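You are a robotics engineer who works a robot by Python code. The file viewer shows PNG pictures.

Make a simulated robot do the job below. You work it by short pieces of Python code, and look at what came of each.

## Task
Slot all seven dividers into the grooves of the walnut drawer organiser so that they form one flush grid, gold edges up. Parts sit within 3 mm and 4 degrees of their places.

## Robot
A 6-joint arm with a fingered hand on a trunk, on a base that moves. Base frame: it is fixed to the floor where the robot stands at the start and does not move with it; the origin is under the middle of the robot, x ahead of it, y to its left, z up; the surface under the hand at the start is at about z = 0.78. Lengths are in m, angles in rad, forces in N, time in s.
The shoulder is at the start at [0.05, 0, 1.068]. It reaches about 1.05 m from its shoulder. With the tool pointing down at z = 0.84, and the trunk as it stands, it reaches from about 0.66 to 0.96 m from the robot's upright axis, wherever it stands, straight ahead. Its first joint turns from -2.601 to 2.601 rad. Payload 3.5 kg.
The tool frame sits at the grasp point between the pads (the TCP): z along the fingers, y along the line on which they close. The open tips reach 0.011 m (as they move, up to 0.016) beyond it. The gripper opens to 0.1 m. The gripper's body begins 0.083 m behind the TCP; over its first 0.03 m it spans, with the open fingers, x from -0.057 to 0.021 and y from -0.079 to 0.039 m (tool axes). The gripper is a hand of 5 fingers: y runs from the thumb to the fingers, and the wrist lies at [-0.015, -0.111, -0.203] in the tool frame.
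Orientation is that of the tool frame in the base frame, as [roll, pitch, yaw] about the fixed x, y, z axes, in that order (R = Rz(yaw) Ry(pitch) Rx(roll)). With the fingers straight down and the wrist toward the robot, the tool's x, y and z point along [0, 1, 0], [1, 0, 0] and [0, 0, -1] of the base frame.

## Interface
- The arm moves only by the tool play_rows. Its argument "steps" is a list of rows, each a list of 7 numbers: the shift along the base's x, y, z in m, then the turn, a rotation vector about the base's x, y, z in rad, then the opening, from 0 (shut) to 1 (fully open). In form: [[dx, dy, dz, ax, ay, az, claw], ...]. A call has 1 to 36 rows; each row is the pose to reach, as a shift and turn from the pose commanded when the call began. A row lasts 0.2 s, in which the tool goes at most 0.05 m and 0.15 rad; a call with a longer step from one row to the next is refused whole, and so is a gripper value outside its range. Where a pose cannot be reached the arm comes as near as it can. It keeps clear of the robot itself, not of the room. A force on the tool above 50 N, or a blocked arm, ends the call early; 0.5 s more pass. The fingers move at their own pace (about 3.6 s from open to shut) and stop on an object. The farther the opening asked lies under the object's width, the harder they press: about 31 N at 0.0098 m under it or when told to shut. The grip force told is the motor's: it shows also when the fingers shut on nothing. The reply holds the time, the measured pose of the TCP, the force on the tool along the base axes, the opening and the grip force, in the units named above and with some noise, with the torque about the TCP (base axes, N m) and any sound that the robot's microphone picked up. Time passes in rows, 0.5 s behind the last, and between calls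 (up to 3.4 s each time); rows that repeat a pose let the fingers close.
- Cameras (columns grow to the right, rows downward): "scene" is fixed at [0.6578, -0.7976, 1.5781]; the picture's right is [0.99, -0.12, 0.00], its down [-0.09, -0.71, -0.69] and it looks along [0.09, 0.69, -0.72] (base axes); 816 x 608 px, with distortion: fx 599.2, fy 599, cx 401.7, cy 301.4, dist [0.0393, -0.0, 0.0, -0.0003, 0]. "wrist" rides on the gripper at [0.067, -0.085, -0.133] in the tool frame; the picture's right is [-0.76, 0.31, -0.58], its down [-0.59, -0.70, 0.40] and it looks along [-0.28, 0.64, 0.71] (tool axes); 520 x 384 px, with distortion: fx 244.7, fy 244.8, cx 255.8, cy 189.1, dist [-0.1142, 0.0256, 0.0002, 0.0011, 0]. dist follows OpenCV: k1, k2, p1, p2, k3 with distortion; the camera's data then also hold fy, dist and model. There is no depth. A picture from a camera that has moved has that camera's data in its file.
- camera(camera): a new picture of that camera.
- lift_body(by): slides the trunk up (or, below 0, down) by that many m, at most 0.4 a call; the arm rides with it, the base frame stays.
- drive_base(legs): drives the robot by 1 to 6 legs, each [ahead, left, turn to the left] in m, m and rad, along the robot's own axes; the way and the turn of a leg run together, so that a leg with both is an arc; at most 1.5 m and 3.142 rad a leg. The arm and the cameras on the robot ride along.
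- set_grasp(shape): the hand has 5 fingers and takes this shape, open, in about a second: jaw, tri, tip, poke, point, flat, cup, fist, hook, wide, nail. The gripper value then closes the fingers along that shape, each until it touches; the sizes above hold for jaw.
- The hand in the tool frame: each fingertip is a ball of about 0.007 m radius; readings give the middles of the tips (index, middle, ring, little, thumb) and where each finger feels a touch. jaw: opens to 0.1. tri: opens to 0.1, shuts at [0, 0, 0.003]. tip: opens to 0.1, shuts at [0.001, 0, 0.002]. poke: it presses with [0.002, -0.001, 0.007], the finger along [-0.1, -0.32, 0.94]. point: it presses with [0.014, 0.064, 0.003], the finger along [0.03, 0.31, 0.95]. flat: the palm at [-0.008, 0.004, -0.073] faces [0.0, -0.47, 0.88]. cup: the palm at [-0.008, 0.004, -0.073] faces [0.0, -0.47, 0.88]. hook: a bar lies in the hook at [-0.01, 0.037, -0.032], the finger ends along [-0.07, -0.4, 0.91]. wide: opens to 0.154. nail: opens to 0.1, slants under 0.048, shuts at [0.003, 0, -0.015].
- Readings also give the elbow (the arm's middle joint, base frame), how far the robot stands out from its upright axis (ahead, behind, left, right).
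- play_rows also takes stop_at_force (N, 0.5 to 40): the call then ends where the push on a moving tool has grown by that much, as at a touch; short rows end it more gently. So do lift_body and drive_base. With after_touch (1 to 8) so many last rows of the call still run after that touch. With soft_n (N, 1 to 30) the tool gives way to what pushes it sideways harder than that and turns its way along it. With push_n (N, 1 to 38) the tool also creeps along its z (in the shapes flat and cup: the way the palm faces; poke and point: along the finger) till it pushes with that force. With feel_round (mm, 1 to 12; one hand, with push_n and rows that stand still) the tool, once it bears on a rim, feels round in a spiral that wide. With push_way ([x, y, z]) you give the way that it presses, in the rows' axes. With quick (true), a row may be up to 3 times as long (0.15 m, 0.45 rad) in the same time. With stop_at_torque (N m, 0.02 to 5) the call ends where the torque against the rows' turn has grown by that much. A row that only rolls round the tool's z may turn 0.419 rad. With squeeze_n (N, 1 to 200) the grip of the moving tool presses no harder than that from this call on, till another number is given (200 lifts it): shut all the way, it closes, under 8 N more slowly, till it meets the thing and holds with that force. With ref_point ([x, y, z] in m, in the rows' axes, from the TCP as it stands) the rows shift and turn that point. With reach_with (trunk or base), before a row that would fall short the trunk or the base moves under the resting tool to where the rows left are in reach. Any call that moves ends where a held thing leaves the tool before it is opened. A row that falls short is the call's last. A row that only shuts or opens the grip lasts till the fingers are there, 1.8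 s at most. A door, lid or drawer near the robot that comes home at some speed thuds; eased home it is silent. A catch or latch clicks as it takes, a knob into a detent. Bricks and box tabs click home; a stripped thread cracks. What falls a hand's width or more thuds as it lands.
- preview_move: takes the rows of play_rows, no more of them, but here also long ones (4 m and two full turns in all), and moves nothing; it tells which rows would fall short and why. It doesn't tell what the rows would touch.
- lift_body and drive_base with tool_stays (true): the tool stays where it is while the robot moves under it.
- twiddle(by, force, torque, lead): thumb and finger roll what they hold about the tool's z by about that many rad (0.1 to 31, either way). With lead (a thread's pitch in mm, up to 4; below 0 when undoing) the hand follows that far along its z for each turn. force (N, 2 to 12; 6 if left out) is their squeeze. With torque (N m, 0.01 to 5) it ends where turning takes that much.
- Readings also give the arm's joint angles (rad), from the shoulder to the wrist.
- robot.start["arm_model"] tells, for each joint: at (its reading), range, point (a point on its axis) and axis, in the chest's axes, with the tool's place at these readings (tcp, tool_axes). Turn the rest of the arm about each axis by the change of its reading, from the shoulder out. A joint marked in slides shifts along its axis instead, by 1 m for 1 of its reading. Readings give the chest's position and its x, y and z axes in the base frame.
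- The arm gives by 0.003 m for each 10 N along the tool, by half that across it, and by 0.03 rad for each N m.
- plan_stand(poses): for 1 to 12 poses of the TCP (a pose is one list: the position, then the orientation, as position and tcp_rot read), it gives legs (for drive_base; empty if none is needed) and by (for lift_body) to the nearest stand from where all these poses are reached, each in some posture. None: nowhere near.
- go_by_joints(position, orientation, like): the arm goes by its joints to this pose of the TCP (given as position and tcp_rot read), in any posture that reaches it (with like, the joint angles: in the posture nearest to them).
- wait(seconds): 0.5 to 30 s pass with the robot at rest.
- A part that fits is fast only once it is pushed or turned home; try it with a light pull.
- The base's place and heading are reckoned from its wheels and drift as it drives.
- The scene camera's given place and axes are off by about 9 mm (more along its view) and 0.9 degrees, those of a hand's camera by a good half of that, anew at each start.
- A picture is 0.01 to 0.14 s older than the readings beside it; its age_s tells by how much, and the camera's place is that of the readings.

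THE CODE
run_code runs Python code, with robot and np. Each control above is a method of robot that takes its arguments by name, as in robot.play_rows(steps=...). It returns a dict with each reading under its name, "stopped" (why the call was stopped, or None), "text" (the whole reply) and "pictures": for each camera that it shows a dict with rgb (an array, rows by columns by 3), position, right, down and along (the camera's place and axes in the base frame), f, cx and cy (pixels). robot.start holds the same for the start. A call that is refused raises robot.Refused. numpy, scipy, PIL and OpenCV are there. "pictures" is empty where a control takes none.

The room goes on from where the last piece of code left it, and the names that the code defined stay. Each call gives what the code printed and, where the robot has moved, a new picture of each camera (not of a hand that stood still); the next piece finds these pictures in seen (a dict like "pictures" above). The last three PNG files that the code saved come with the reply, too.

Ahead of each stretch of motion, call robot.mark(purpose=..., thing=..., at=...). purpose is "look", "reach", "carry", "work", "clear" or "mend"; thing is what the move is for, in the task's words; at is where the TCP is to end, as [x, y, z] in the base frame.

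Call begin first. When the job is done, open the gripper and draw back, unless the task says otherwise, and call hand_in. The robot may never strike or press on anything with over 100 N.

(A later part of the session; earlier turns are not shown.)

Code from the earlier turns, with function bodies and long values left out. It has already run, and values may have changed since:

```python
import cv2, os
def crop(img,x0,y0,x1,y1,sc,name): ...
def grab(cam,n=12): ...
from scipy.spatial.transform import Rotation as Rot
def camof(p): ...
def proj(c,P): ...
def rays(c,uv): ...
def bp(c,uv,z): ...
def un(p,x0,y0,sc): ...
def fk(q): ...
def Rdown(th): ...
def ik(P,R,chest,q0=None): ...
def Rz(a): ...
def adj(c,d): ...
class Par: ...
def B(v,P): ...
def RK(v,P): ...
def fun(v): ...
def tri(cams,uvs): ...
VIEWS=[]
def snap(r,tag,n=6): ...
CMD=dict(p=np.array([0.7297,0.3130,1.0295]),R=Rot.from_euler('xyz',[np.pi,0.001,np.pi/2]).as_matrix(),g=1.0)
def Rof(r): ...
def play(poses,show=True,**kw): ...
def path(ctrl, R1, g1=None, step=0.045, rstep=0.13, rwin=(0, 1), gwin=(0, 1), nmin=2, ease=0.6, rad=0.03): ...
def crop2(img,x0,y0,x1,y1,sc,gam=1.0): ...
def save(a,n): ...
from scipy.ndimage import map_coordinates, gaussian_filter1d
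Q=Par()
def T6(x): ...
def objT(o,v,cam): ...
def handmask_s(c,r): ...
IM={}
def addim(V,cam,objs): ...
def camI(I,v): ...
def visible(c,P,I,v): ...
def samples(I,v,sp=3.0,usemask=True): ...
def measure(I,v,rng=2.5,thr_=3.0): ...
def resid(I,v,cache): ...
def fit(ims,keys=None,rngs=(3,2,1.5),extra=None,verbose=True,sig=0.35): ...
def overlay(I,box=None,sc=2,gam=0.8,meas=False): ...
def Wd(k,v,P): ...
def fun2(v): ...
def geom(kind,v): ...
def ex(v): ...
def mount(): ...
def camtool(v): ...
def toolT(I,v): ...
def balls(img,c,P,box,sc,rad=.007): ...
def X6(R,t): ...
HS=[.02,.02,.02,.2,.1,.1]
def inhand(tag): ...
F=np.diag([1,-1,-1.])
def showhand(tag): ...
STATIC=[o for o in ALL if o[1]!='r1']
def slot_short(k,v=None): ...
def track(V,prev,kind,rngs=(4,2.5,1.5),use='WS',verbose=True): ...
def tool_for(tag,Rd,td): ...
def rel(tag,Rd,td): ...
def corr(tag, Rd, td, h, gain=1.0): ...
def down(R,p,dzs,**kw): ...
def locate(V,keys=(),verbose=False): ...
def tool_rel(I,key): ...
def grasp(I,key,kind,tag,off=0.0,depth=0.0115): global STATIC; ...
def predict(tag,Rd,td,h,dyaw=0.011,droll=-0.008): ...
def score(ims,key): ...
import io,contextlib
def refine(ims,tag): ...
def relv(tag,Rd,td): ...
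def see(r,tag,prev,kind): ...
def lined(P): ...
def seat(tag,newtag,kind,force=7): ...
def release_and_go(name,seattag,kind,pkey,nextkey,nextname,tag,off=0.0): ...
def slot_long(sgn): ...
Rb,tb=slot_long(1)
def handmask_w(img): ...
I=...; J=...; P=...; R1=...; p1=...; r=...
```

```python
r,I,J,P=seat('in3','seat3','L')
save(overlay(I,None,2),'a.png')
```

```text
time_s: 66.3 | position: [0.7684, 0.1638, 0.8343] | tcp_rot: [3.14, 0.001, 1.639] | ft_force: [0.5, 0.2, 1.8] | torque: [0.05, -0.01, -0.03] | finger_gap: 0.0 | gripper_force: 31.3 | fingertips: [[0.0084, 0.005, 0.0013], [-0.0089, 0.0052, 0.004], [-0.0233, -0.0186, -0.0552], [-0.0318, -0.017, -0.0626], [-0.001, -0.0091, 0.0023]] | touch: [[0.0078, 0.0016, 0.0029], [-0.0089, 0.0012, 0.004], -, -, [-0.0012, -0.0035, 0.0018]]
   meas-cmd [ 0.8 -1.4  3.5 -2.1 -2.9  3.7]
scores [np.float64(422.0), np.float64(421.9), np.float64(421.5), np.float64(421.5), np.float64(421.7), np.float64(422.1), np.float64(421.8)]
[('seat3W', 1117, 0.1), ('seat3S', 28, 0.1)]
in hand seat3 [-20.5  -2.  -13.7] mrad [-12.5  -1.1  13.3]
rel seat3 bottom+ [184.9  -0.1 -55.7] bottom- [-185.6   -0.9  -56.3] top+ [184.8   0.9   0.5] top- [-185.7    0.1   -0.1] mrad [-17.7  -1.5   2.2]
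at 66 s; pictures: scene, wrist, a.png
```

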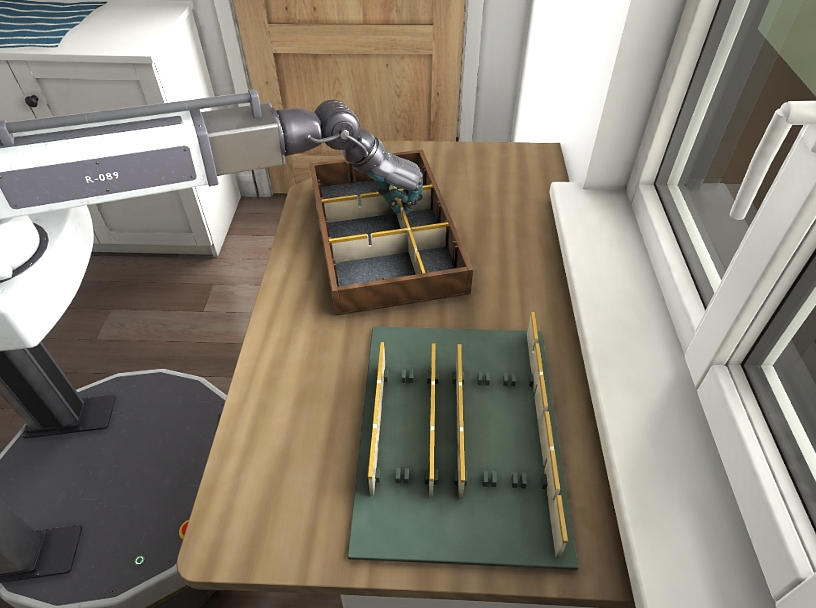

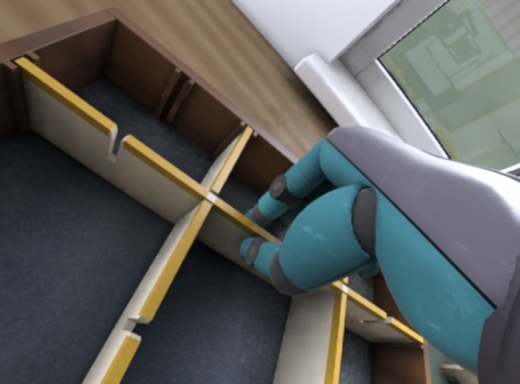

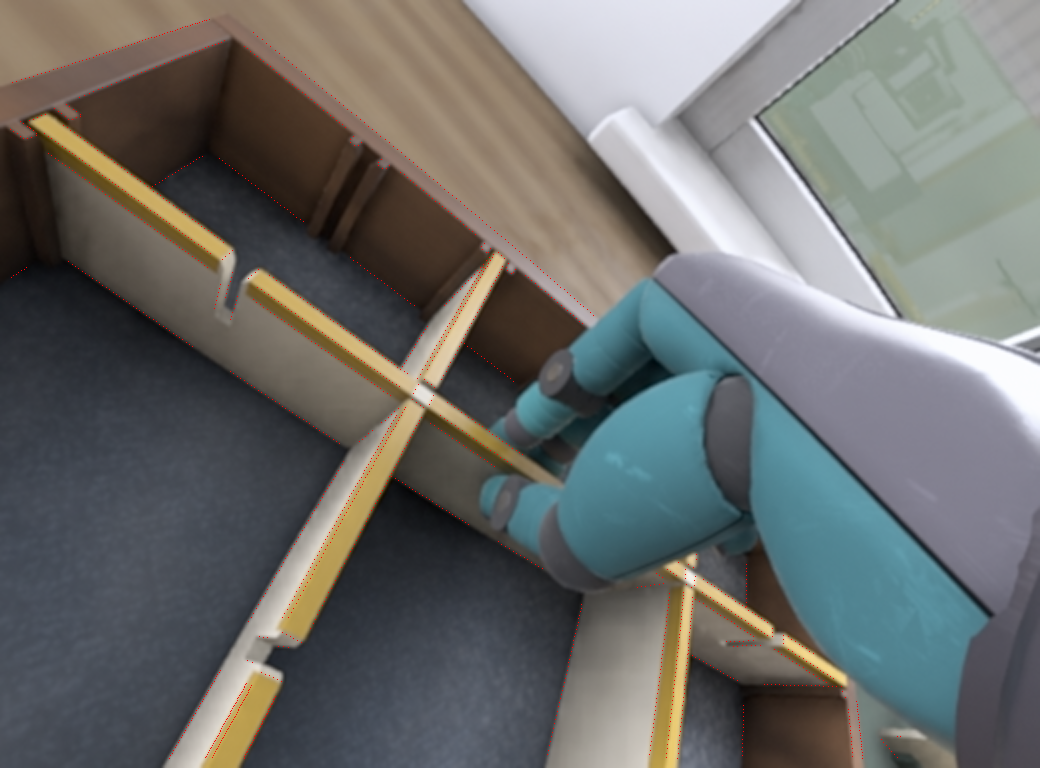

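```python
I,J=release_and_go("first long divider",'seat3','L','p3','r6',"second long divider",'over7',off=0.020)
R_,t_=toolT(I,Q.v); e=T6(Q.v['r6'])[0].T@(t_-Q.v['r6'][:3]); assert abs(e[1])<0.004 and abs(e[0]-.02)<0.004 and abs(e[2]-.024)<0.004
r=grasp(I,'r6','L','grip4',off=0.020,depth=0.013)
assert r['gripper_force']>20 and sum(t is not None and t!='-' for t in r['touch'])>=3, r['touch']
def predict(tag,Rd,td,h,rv=(0.003,-0.003,0.012)):
    Rh,th=inhand(tag); Rh=F@Rot.from_rotvec(rv).as_matrix(); th=th.copy(); th[1]=-0.0014; R=Rd@Rh.T; return R,td+[0,0,h]-R@th
Rb,tb=slot_long(-1); R1,p1=predict('grip4',Rb,tb,0.056+0.012); p1=p1+[0,0.0012,0]
robot.mark(purpose="carry",thing="second long divider",at=list(tb+Rb@[0.02,0,-0.012]))
p0=CMD['p'].copy()
r=play(path([p0+[0,0,0.105],p1+[0,0,0.022],p1],R1,rwin=(0.2,0.92)))
I,J,P=see(r,'hov4','grip4','L')
save(overlay(I,None,2),'a.png'); save(overlay(J,(300,110,480,320),5),'b.png')
```

```text
time_s: 68.0 | position: [0.7686, 0.1641, 0.8322] | tcp_rot: [3.141, -0.001, 1.641] | ft_force: [0.7, -0.3, 0.0] | mean force: [-0.01, 0.31, 0.9] | torque: [-0.01, 0.02, 0.0] | finger_gap: 0.0219 | gripper_force: 0.0 | fingertips: [[0.0082, 0.0183, 0.0043], [-0.0092, 0.0183, 0.0038], [-0.0239, -0.0169, -0.0408], [-0.0328, -0.0159, -0.0511], [-0.0001, -0.0206, 0.0029]]
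   meas-cmd [ 1.  -1.1  1.4 -0.2 -1.8  5.7]
time_s: 73.2 | position: [0.9154, -0.3186, 0.8699] | tcp_rot: [-3.141, -0.001, 1.395] | ft_force: [1.0, -0.8, -1.0] | torque: [-0.01, 0.04, -0.02] | finger_gap: 0.0219 | gripper_force: 0.1 | fingertips: [[0.0082, 0.0183, 0.0043], [-0.0092, 0.0183, 0.0038], [-0.0239, -0.0169, -0.0408], [-0.0335, -0.0159, -0.0484], [-0.0001, -0.0206, 0.0029]]
   meas-cmd [ 0.6  0.2 -0.   1.1 -1.6  1.9]
[('over7W', 403, 0.1)]
tool in r6 [21.7 -2.  22.7] [ 4.4 -2.9 -3.3]
time_s: 76.2 | position: [0.912, -0.321, 0.8353] | tcp_rot: [-3.141, -0.001, 1.397] | ft_force: [0.9, -0.6, -0.8] | mean force: [0.06, -0.09, 0.17] | torque: [-0.01, -0.03, 0.07] | finger_gap: 0.0 | gripper_force: 30.7 | fingertips: [[0.0059, 0.007, 0.0018], [-0.0084, 0.0068, 0.0045], [-0.0232, -0.0175, -0.0449], [-0.0315, -0.0168, -0.056], [0.0001, -0.0056, 0.0029]] | touch: [[0.0059, 0.0029, 0.0016], [-0.0085, 0.0033, 0.0043], -, -, [0.0, -0.0015, 0.0028]]
   meas-cmd [-0.7 -0.8  1.1  1.1 -1.6  3.9]
[('grip4W', 468, 0.1)]
in hand grip4 [-18.7   0.3 -12. ] mrad [-14.9   2.4   0.9]
time_s: 82.1 | position: [0.6922, 0.1592, 0.9011] | tcp_rot: [3.138, 0.005, 1.636] | ft_force: [-0.1, 0.4, -1.6] | torque: [0.0, 0.0, 0.03] | finger_gap: 0.0 | gripper_force: 30.9 | fingertips: [[0.0082, 0.0058, 0.002], [-0.0088, 0.0057, 0.0043], [-0.023, -0.019, -0.0549], [-0.0321, -0.0172, -0.0622], [-0.0013, -0.0072, 0.003]] | touch: [[0.0078, 0.0017, 0.0021], [-0.0088, 0.002, 0.0039], -, -, [-0.0018, -0.0036, 0.0028]]
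   meas-cmd [ 0.7  1.1 -0.2 -2.  -0.7 -3.2]
scores [np.float64(136.9), np.float64(284.0), np.float64(140.5), np.float64(271.6), np.float64(132.4), np.float64(271.3), np.float64(92.7)]
[('hov4W', 1168, 0.2), ('hov4S', 36, 0.7)]
in hand hov4 [-20.    0.9 -17.3] mrad [72.6 27.6  1.9]
rel hov4 bottom+ [183.3  -1.    9.2] bottom- [-186.9    3.1   21.8] top+ [185.1  -4.6  65.3] top- [-185.1   -0.5   77.9] mrad [ 64.1  33.6 -12.1]
at 82 s; pictures: scene, wrist, a.png, b.png
```

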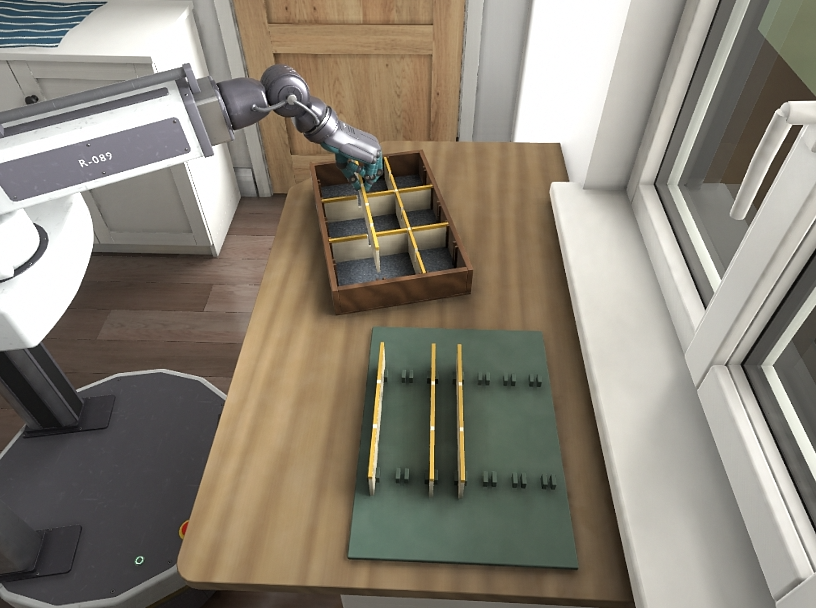

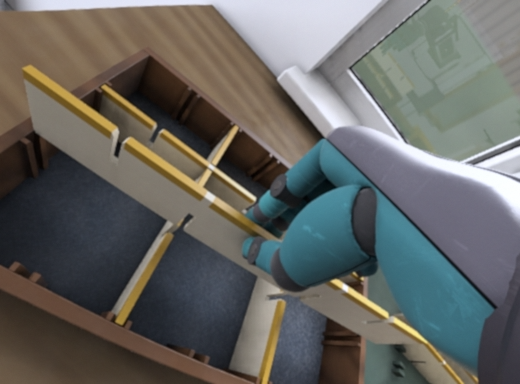

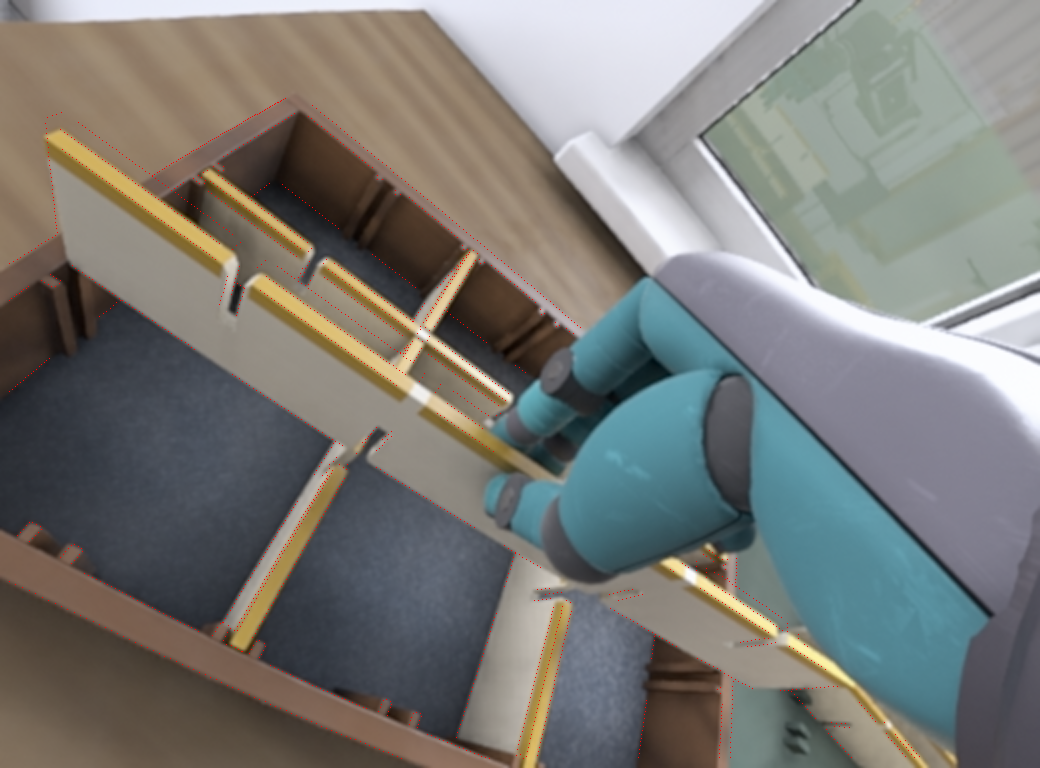

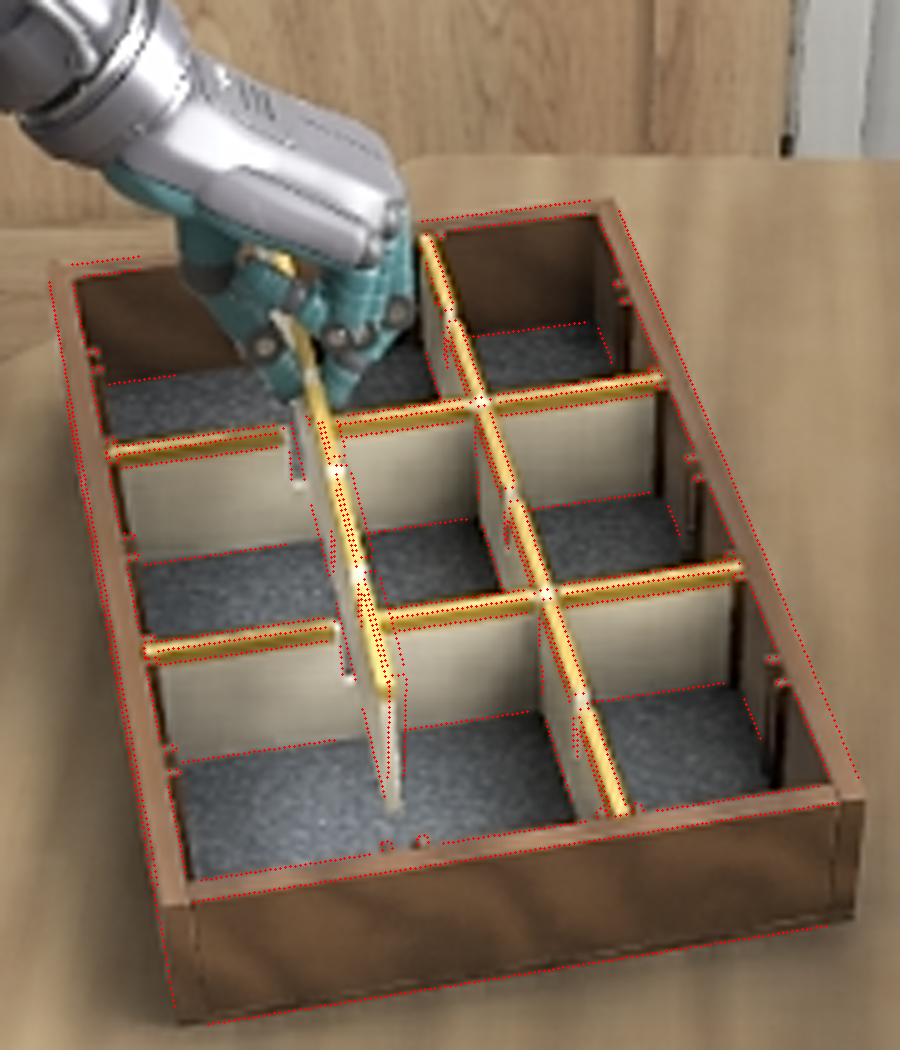

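```python
def goldness(img): return cv2.GaussianBlur(np.clip(((img[...,0]+img[...,1])/2-img[...,2]-25)/40,0,1).astype(np.float32),(0,0),0.7)
def coarse(ims,tag,prev,kind):
    from scipy.optimize import differential_evolution
    R,t=toolT(ims[0],Q.v); Rh,th=inhand(prev); l=Q.v['dd'][1 if kind=='L' else 0]; h=Q.v['dd'][2]; xs=np.linspace(-l+.001,l-.001,90)
    data=[]
    for K in ims:
        c=camI(K,Q.v); sg=np.sign(((c['t']-(R@th+t))@(R@Rh))[1])
        rows=[(0,0,1),(sg*h,-.0033,1),(sg*h,-.011,-1),(-sg*(h+.002),.002,-1)]
        Pn=np.array([[x,y,z] for y,z,w_ in rows for x in xs]+[[e*(l+d),0,0] for e in(1,-1) for d in(-.002,-.001,.001,.002,.003)])
        wn=np.array([w_ for y,z,w_ in rows for x in xs]+[3,3,-2,-2,-2]*2,float)
        data.append((c,goldness(K['img']),K['mask'],Pn,wn))
    def pose(x): return R@F@Rot.from_rotvec(x[3:]).as_matrix(),R@(th+x[:3])+t
    def f(x):
        Rd,td=pose(x); s_=0
        for c,G,M,Pn,wn in data:
            u=proj(c,Pn@Rd.T+td); g=map_coordinates(G,[u[:,1],u[:,0]],order=1); m=map_coordinates(M,[u[:,1],u[:,0]],order=0)
            s_+=(g*wn*(m==0)).sum()
        return -s_+2*((x[:3]/[.002,.002,.001])**2).sum()+(x[3]/.04)**2
    o=differential_evolution(f,[(-.004,.004),(-.004,.004),(-.002,.003),(-.05,.07),(-.08,.08),(-.08,.08)],seed=1,popsize=12,maxiter=50,tol=1e-3,polish=False)
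    Q.v['h'+tag]=X6(*pose(o.x)); return o
def see(r,tag,prev,kind,V=None):
    V=V or snap(r,tag); objs=STATIC+[(kind,'h'+tag)]
    I=addim(V,'W',objs); J=addim(V,'S',[(o[0],o[1],'occ') for o in STATIC]+[objs[-1]])
    R,t=toolT(I,Q.v); Rh,th=inhand(prev); Q.add('h'+tag,X6(R@Rh,R@th+t),HS)
    with contextlib.redirect_stdout(io.StringIO()):
        K=dict(I); K['objs']=STATIC+[(kind,'h'+tag,'occ')]; fit([K],['n'+tag+'W'],rngs=(3,2),verbose=False)
        coarse([I,J],tag,prev,kind); fit([I,J],['h'+tag,'n'+tag+'W'],rngs=(3,2,1.5),verbose=False)
    refine([I,J],tag); rel(tag,Rb,tb); return I,J,relv(tag,Rb,tb)
I,J,P=see(r,'hov4','grip4','L',VIEWS[-1])
save(overlay(I,None,2),'a.png'); save(overlay(J,(300,110,480,320),5),'b.png')
```

```text
scores [np.float64(417.9), np.float64(418.1), np.float64(418.1), np.float64(391.2), np.float64(397.8), np.float64(391.8), np.float64(418.6)]
[('hov4W', 1270, 0.2), ('hov4S', 37, 0.79)]
in hand hov4 [-20.   -0.6 -12.3] mrad [ 2.3 30.6  1.3]
rel hov4 bottom+ [183.1  -3.7   3.6] bottom- [-187.1    1.1   17.4] top+ [185.2  -3.3  59.8] top- [-185.     1.4   73.6] mrad [ -6.4  37.3 -12.8]
at 82 s; pictures: a.png, b.png
```

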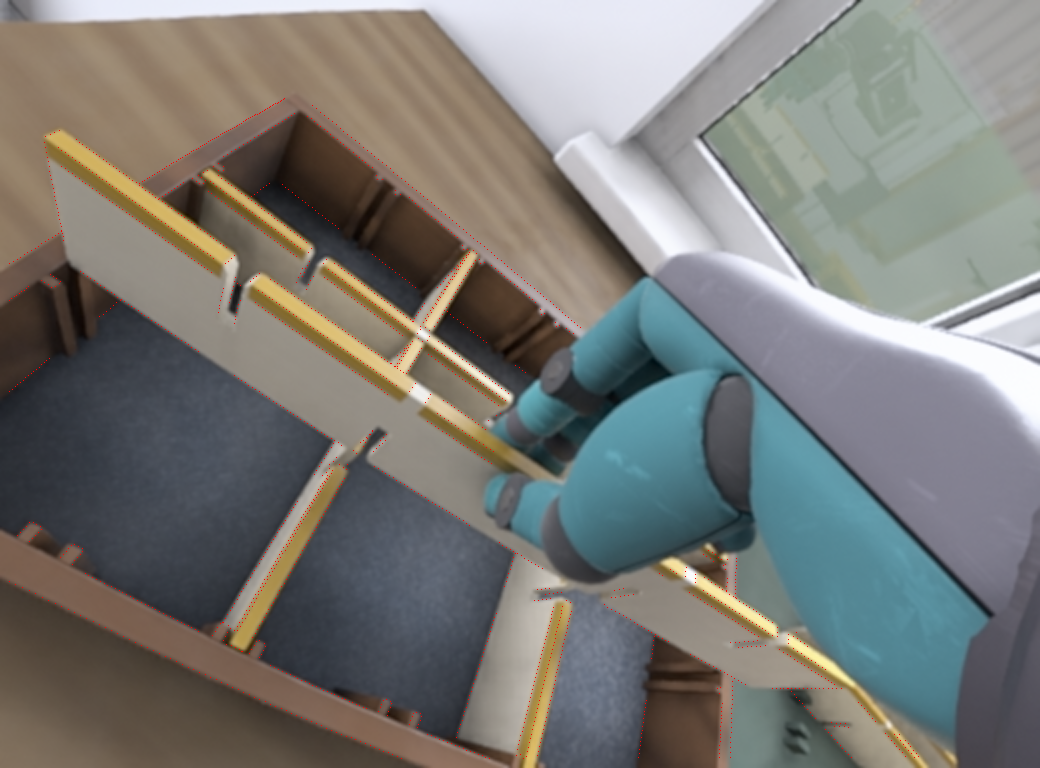

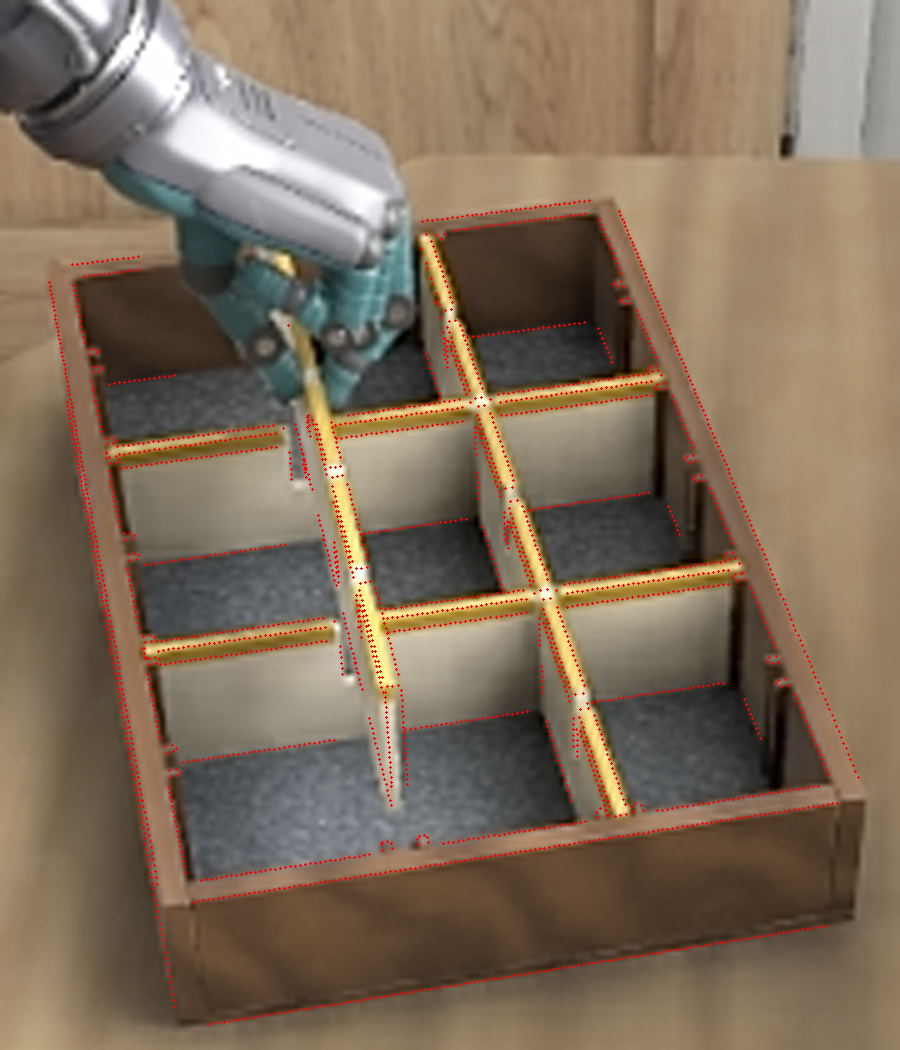

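```python
V=snap(r,'hov4a'); print(np.abs(V['W']['f32']-VIEWS[-2]['W']['f32']).mean(),V['W']['age_s'],V['S']['age_s'],V['W']['position'],VIEWS[-2]['W']['position'])
I,J,P=see(r,'hov4a','hov4','L',V)
def perobj(K):
    rr=resid(K,Q.v,{}); print(K['name'],[(o[1],int((K['m']['A'][:,0]==i).sum()),round(float(np.median(np.abs(rr[K['m']['A'][:,0]==i]))),2)) for i,o in enumerate(K['objs']) if (K['m']['A'][:,0]==i).any()])
perobj(I); perobj(J); print(Q.v['nhov4aW'])
save(overlay(I,(0,50,230,260),5,.7),'a.png'); save(overlay(I,(250,260,450,384),6,.7),'b.png'); save(overlay(J,(340,170,420,290),9),'c.png')
```

```text
3.3640897 0.027 0.04 [0.6018 0.2186 1.0339] [0.6018 0.2186 1.0339]
scores [np.float64(420.4), np.float64(418.9), np.float64(418.8), np.float64(392.3), np.float64(399.0), np.float64(393.3), np.float64(418.9)]
[('hov4aW', 1271, 0.2), ('hov4aS', 37, 0.76)]
in hand hov4a [-20.   -0.6 -12.3] mrad [ 2.3 30.6  1.3]
rel hov4a bottom+ [183.1  -3.7   3.6] bottom- [-187.1    1.1   17.4] top+ [185.2  -3.3  59.8] top- [-185.     1.4   73.6] mrad [ -6.4  37.3 -12.8]
hov4aW [('box', 431, 0.21), ('r2', 24, 0.1), ('r3', 1, 0.19), ('p1', 96, 0.2), ('p2', 107, 0.1), ('p3', 168, 0.35), ('hhov4a', 444, 0.1)]
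hov4aS [('hhov4a', 37, 0.76)]
[-0.0018  0.0007 -0.0001  0.0061  0.003   0.0004]
at 82 s; pictures: a.png, b.png, c.png
```

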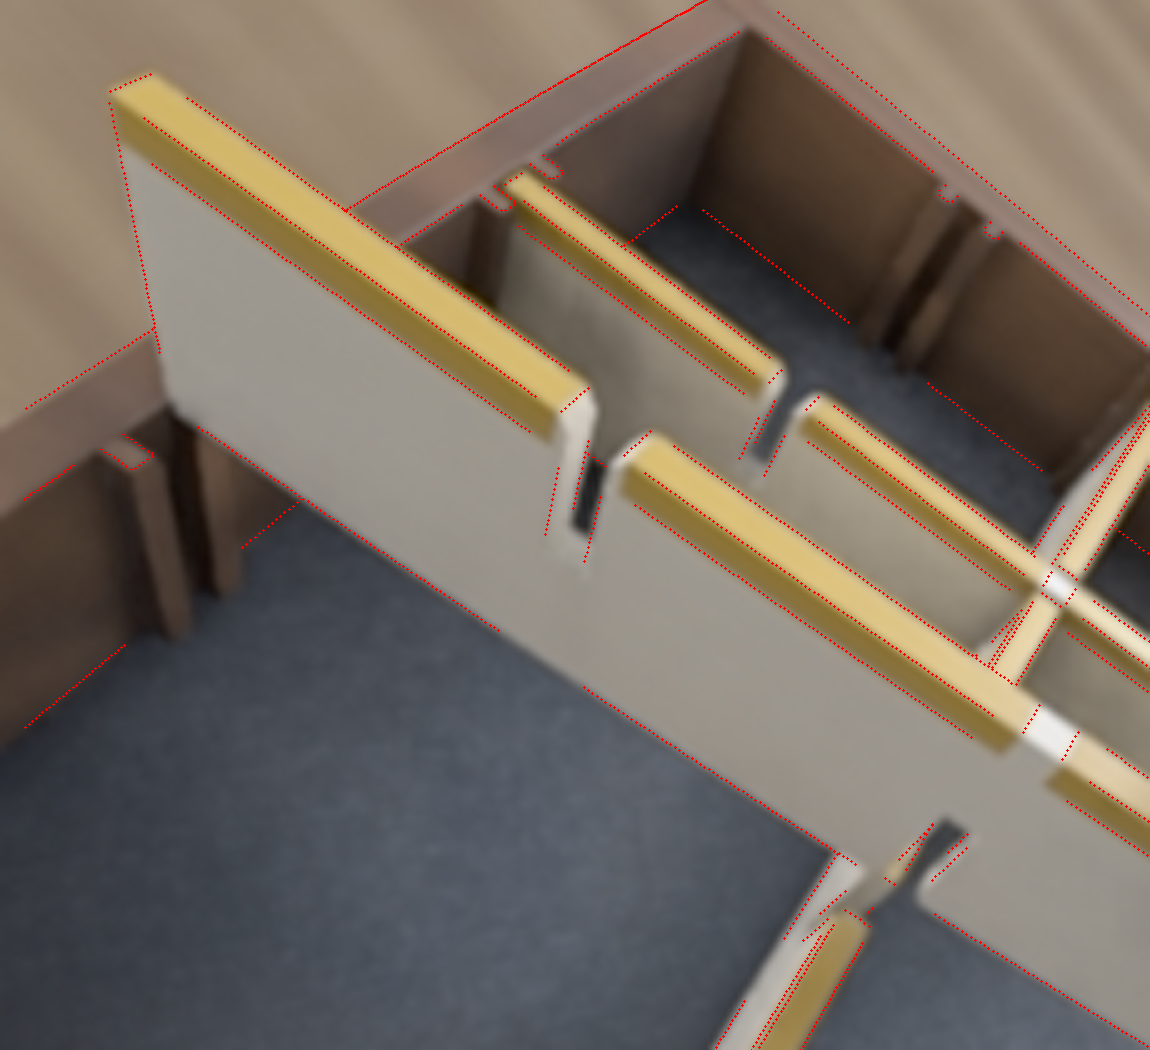

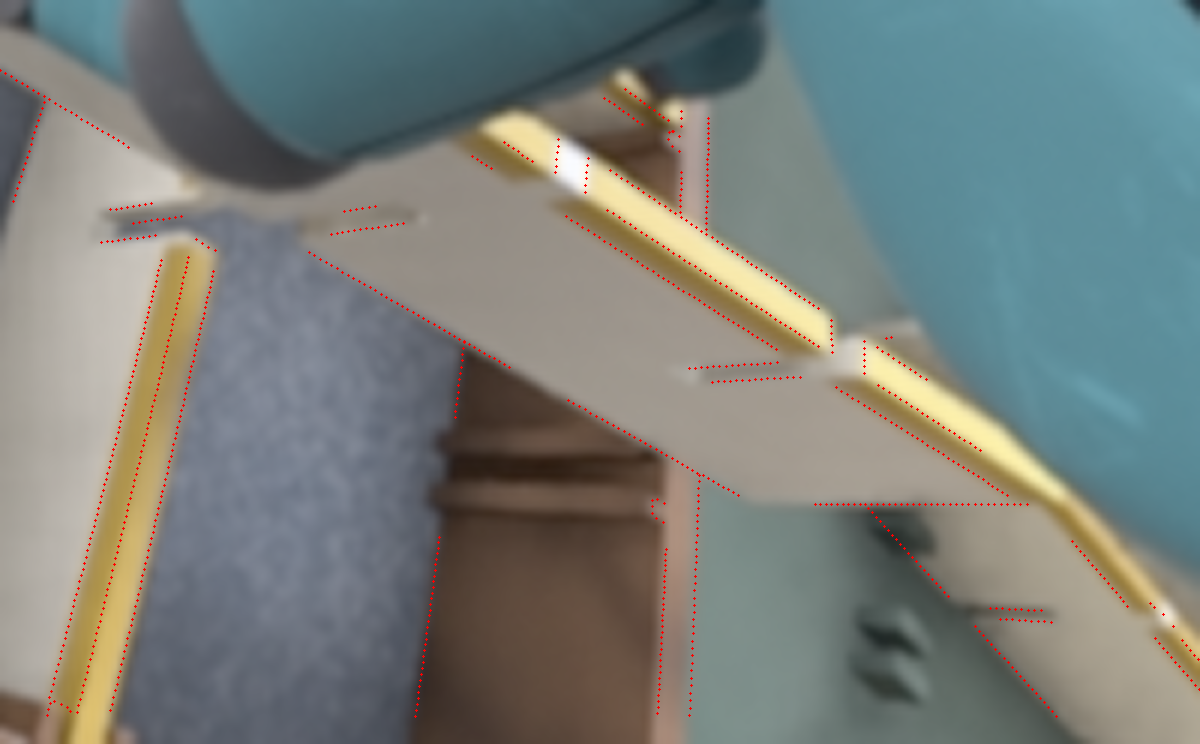

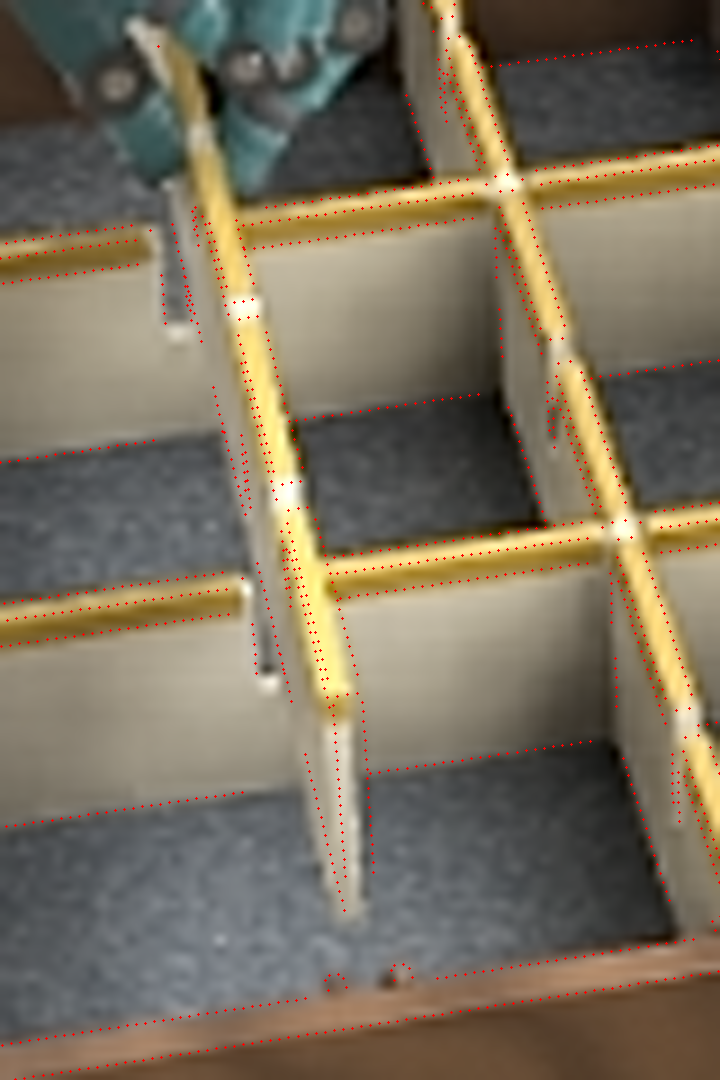

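```python
def boxfit(V,objs,name):
    Q.add('bx'+name,Q.v['box'],[.005,.005,1e-5,1e-5,1e-5,.02])
    K=dict(name=name,cam='S',c0=camof(V['S']),img=V['S']['f32'],V=V,objs=[('box','bx'+name)]+[(o[0],o[1],'occ') for o in objs if o[1]!='box'])
    K['mask']=handmask_s(adj(K['c0'],Q.v['cs']),V['r'])
    with contextlib.redirect_stdout(io.StringIO()): fit([K],['bx'+name],rngs=(2,1.5),verbose=False)
    d=Q.v['bx'+name]-Q.v['box']; print(name,np.round(d[[0,1,5]]*1000,2)); x=Q.v['bx'+name]
    for D in(Q.v,Q.m,Q.s): D.pop('bx'+name)
    return x
for n in('start','hov1','hov2','hov3','seat3','hov4','hov4a'): boxfit(IM[n+'S']['V'],IM[n+'S']['objs'],n)
for k in Q.v:
    if k[0]=='n': print(k,np.round(Q.v[k]*1000,1))
x0=Q.v['hhov4a'].copy(); n0=Q.v['nhov4aW'].copy()
Q.v['hhov4a'][5]-=0.008; Q.v['hhov4a'][0]-=0.0005
Q.m['hhov4a']=Q.v['hhov4a'].copy(); Q.s['hhov4a']=np.array([.002,.002,.001,.01,.005,.02])
fit([J],['hhov4a'],rngs=(2,1.5)); rel('hov4a',Rb,tb)
save(np.hstack([overlay(J,(350,170,400,290),9),crop2(J['img'],350,170,400,290,9)]),'c.png')
Q.v['hhov4a']=x0; Q.s['hhov4a']=np.array(HS)
```

```text
start [-0.01  0.01  0.37]
hov1 [-0.05  0.02  0.54]
hov2 [-0.05  0.01  0.35]
hov3 [-0.04  0.    0.5 ]
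seat3 [-0.02  0.03  0.59]
hov4 [-0.02  0.01  0.89]
hov4a [-0.02  0.01  0.87]
nstartW [-0.3 -0.2  0.1  1.  -0.2  0.4]
ndrivenW [-0.2  0.3  0.1 -1.   0.6 -0.7]
nway1W [-0.5 -0.3 -0.2  0.3  0.5 -1.2]
nover2W [-0.8 -0.3  0.4  0.5 -0.5  0.6]
ngrip1W [ 0.9 -0.2 -0.6  0.3  1.5  0.2]
nlift1W [-0.2  1.5  1.7 -1.2 -1.3 -0.3]
nhov1W [ 0.5 -0.4 -0.7  0.7 -0.6  1.6]
nhov1bW [ 1.  -0.1 -0.4  0.7  0.2  1.2]
nin1W [-0.3 -0.2  1.1  0.5 -2.6  1.8]
nseat1W [ 1.5  0.1  0.6  2.2 -2.   1.7]
nover5W [-1.3 -0.2 -0.1  2.3  3.1  1.3]
ngrip2W [-0.7  0.6  0.7  2.1  0.8  1.2]
nhov2W [ 0.5  0.5  2.   1.5 -0.8  1.6]
nhov2bW [ 0.7 -1.3 -0.5  1.4 -0.3  0.2]
nin2W [ 0.1 -0.2 -0.4  1.2 -1.2  1.8]
nseat2W [-0.2 -0.8 -0.5  1.2 -1.  -0.2]
nover6W [-0.7  0.4  0.5  5.1  4.   0.6]
ngrip3W [ 0.   0.1  0.3  0.   0.6 -0.5]
nlift3W [-0.1  1.  -0.2  4.4  4.2  0.5]
nhov3W [-0.8  1.4 -1.4  0.1  2.1 -0.8]
nhov3bW [-0.5  0.7 -0.6  2.7  1.6 -0. ]
nhov3cW [ 0.1  0.8 -1.1  3.5  1.8  0.2]
nin3W [-1.4  1.7 -0.4  1.4  1.7  0.4]
nseat3W [-1.4  0.1 -0.4  3.3  2.7  0.8]
nover7W [-0.3  0.5 -0.4  5.2  2.6  2. ]
ngrip4W [ 0.1 -0.2  0.2  0.3  0.3  0.1]
nhov4W [-1.8  0.7 -0.1  6.1  3.1  0.4]
nhov4aW [-1.8  0.7 -0.1  6.1  3.   0.4]
hhov4a [ 0.6924  0.1391  0.9122 -0.0031  0.037   1.6272] +- [0.3 1.2 0.9 4.7 4.5 2. ]
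[('hov4aS', 32, 0.11)]
rel hov4a bottom+ [183.8  -5.6   3.9] bottom- [-186.3    3.3   17.6] top+ [185.8  -5.5  60.1] top- [-184.2    3.4   73.8] mrad [ -2.6  37.  -24. ]
at 82 s; pictures: c.png
```

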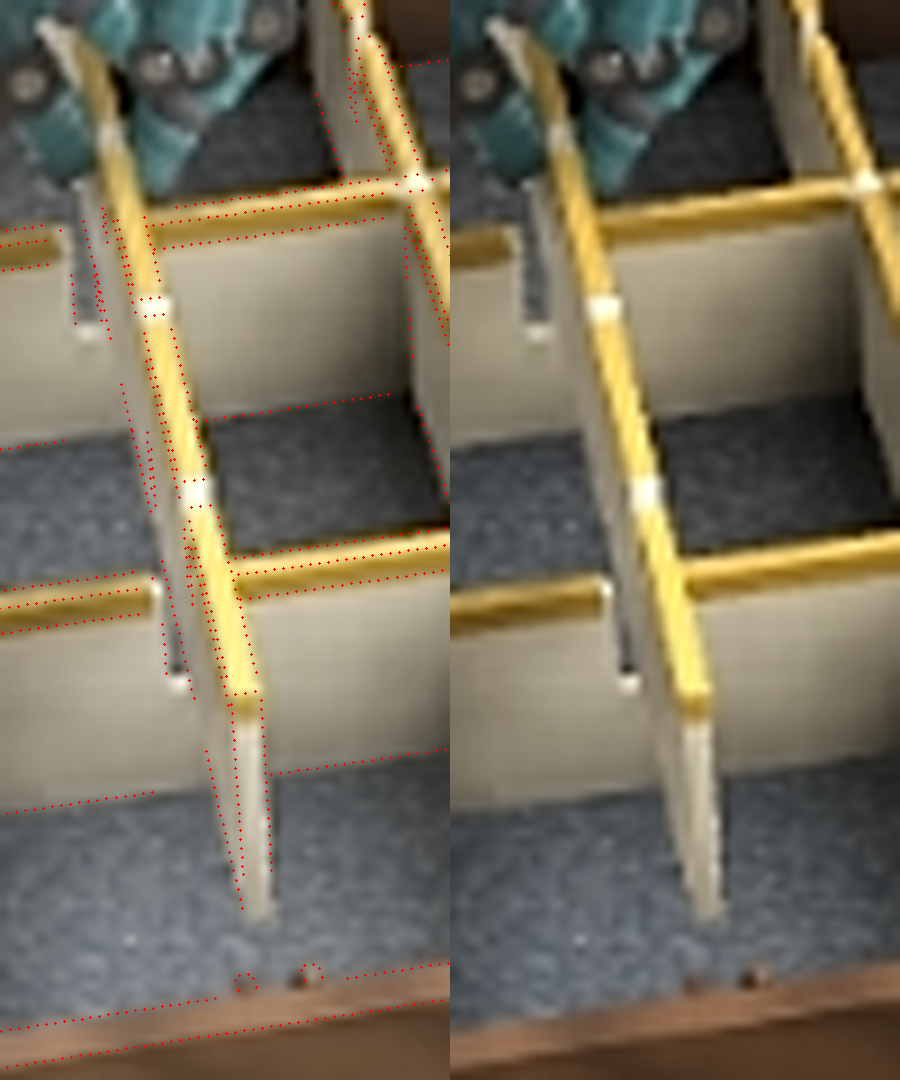

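```python
Q.v['hhov4a'][5]-=0.003
R1,p1=corr('hov4a',Rb,tb,0.056+0.006)
r=play(path([p1],R1,nmin=3)+[(p1,R1,0.0)]); I,J,P=see(r,'hov4b','hov4a','L'); perobj(I); perobj(J)
save(overlay(I,None,2),'a.png'); save(overlay(J,(340,170,420,290),8),'c.png')
```

```text
time_s: 83.3 | position: [0.6908, 0.1578, 0.8986] | tcp_rot: [-3.14, -0.027, 1.657] | ft_force: [-0.4, -0.1, -0.9] | torque: [0.03, -0.01, 0.01] | finger_gap: 0.0 | gripper_force: 31.3 | fingertips: [[0.0081, 0.0073, 0.0016], [-0.0088, 0.0057, 0.0043], [-0.023, -0.019, -0.0549], [-0.0321, -0.0172, -0.0622], [-0.0013, -0.0072, 0.003]] | touch: [[0.0092, 0.0035, 0.0023], [-0.0087, 0.0019, 0.0026], -, -, [-0.0023, -0.0016, 0.0024]]
   meas-cmd [ 0.6 -0.6  1.2 -7.1 -2.5  2.1]
scores [np.float64(445.0), np.float64(444.2), np.float64(444.7), np.float64(445.1), np.float64(444.6), np.float64(445.7), np.float64(445.4)]
[('hov4bW', 1264, 0.15), ('hov4bS', 34, 0.2)]
in hand hov4b [-20.1  -0.8 -12.4] mrad [ 19.5  40.8 -44.4]
rel hov4b bottom+ [183.8  -5.5   4.6] bottom- [-186.3    8.     9.3] top+ [184.5  -6.5  60.7] top- [-185.6    7.    65.5] mrad [ 16.7  12.6 -36.5]
hov4bW [('box', 431, 0.2), ('r2', 13, 0.1), ('r3', 3, 0.1), ('p1', 96, 0.2), ('p2', 106, 0.15), ('p3', 163, 0.3), ('hhov4b', 452, 0.1)]
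hov4bS [('hhov4b', 34, 0.2)]
at 83 s; pictures: scene, wrist, a.png, c.png
```

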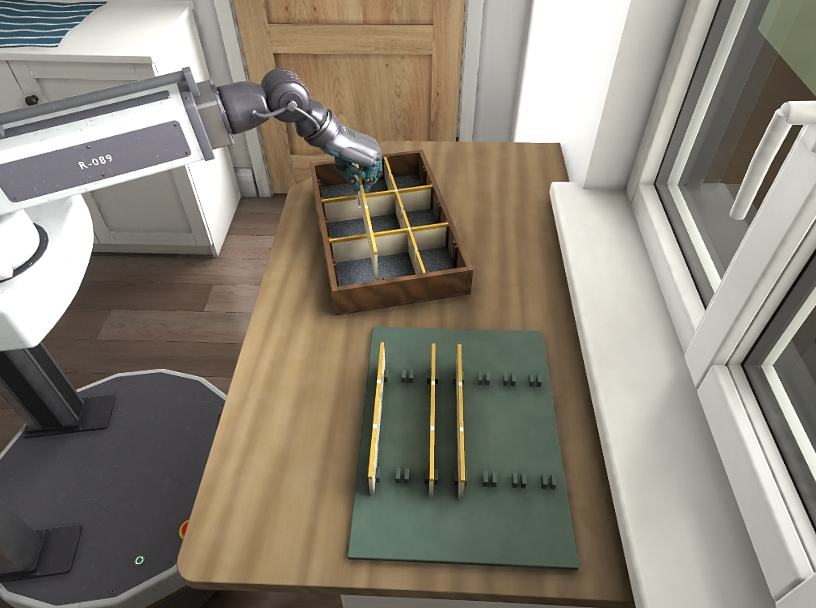

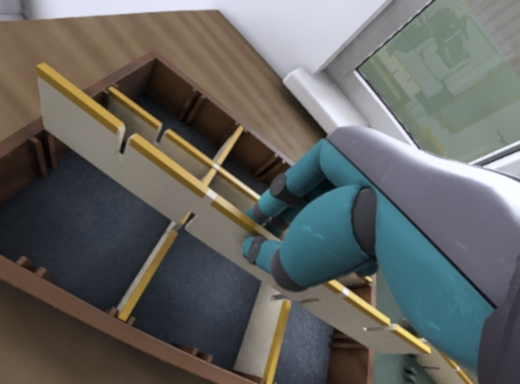

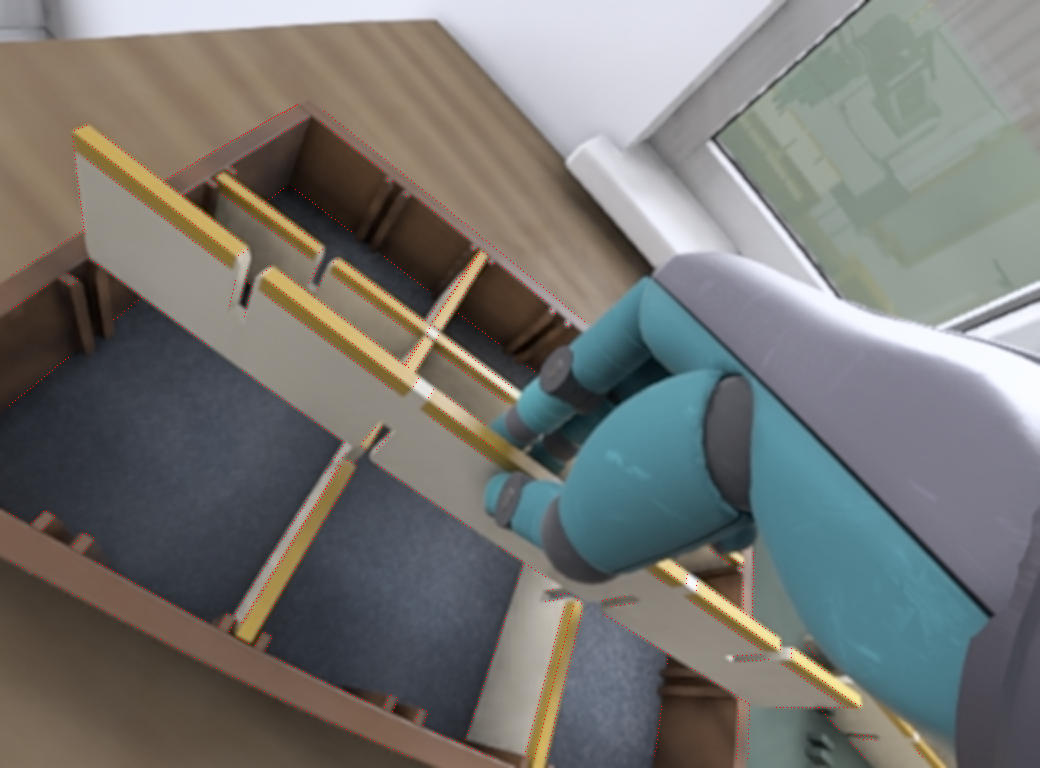

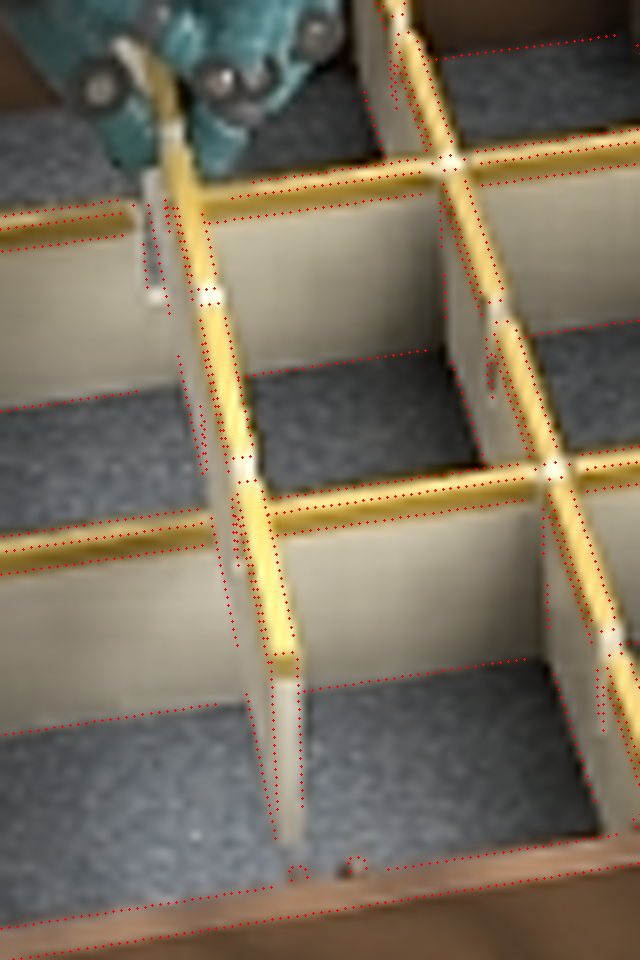

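```python
print(VIEWS[-1]['W']['age_s'],VIEWS[-1]['S']['age_s'])
r=play([(CMD['p'],CMD['R'],0.0)]*3,squeeze_n=16); I,J,P=see(r,'hov4c','hov4b','L'); perobj(J)
print(VIEWS[-1]['W']['age_s'],VIEWS[-1]['S']['age_s'])
save(overlay(I,None,2),'a.png'); save(overlay(J,(340,170,420,290),8),'c.png')
```

```text
0.045 0.024
time_s: 84.4 | position: [0.6908, 0.1578, 0.8986] | tcp_rot: [-3.14, -0.028, 1.657] | ft_force: [0.1, 0.4, -0.1] | mean force: [-0.08, 0.01, -0.61] | torque: [-0.01, 0.01, -0.02] | finger_gap: 0.0 | gripper_force: 16.1 | fingertips: [[0.0081, 0.0073, 0.0016], [-0.0089, 0.0049, 0.0029], [-0.023, -0.019, -0.0549], [-0.0321, -0.0172, -0.0622], [-0.0002, -0.008, 0.0036]] | touch: [[0.0096, 0.0031, 0.0023], [-0.0076, 0.0014, 0.0034], -, -, [-0.0021, -0.003, 0.003]]
   meas-cmd [ 0.6 -0.6  1.2 -6.1 -2.4  2.1]
scores [np.float64(441.3), np.float64(441.2), np.float64(440.4), np.float64(423.2), np.float64(440.7), np.float64(438.7), np.float64(441.4)]
[('hov4cW', 1283, 0.2), ('hov4cS', 22, 0.31)]
in hand hov4c [-19.5  -3.  -12.4] mrad [-32.   45.3 -86.9]
rel hov4c bottom+ [183.6 -14.2   4.1] bottom- [-185.6   15.6    9.9] top+ [184.6 -12.3  60.3] top- [-184.5   17.4   66. ] mrad [-33.7  16.9 -80.3]
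hov4cS [('hhov4c', 22, 0.31)]
0.029 0.042
at 84 s; pictures: scene, wrist, a.png, c.png
```

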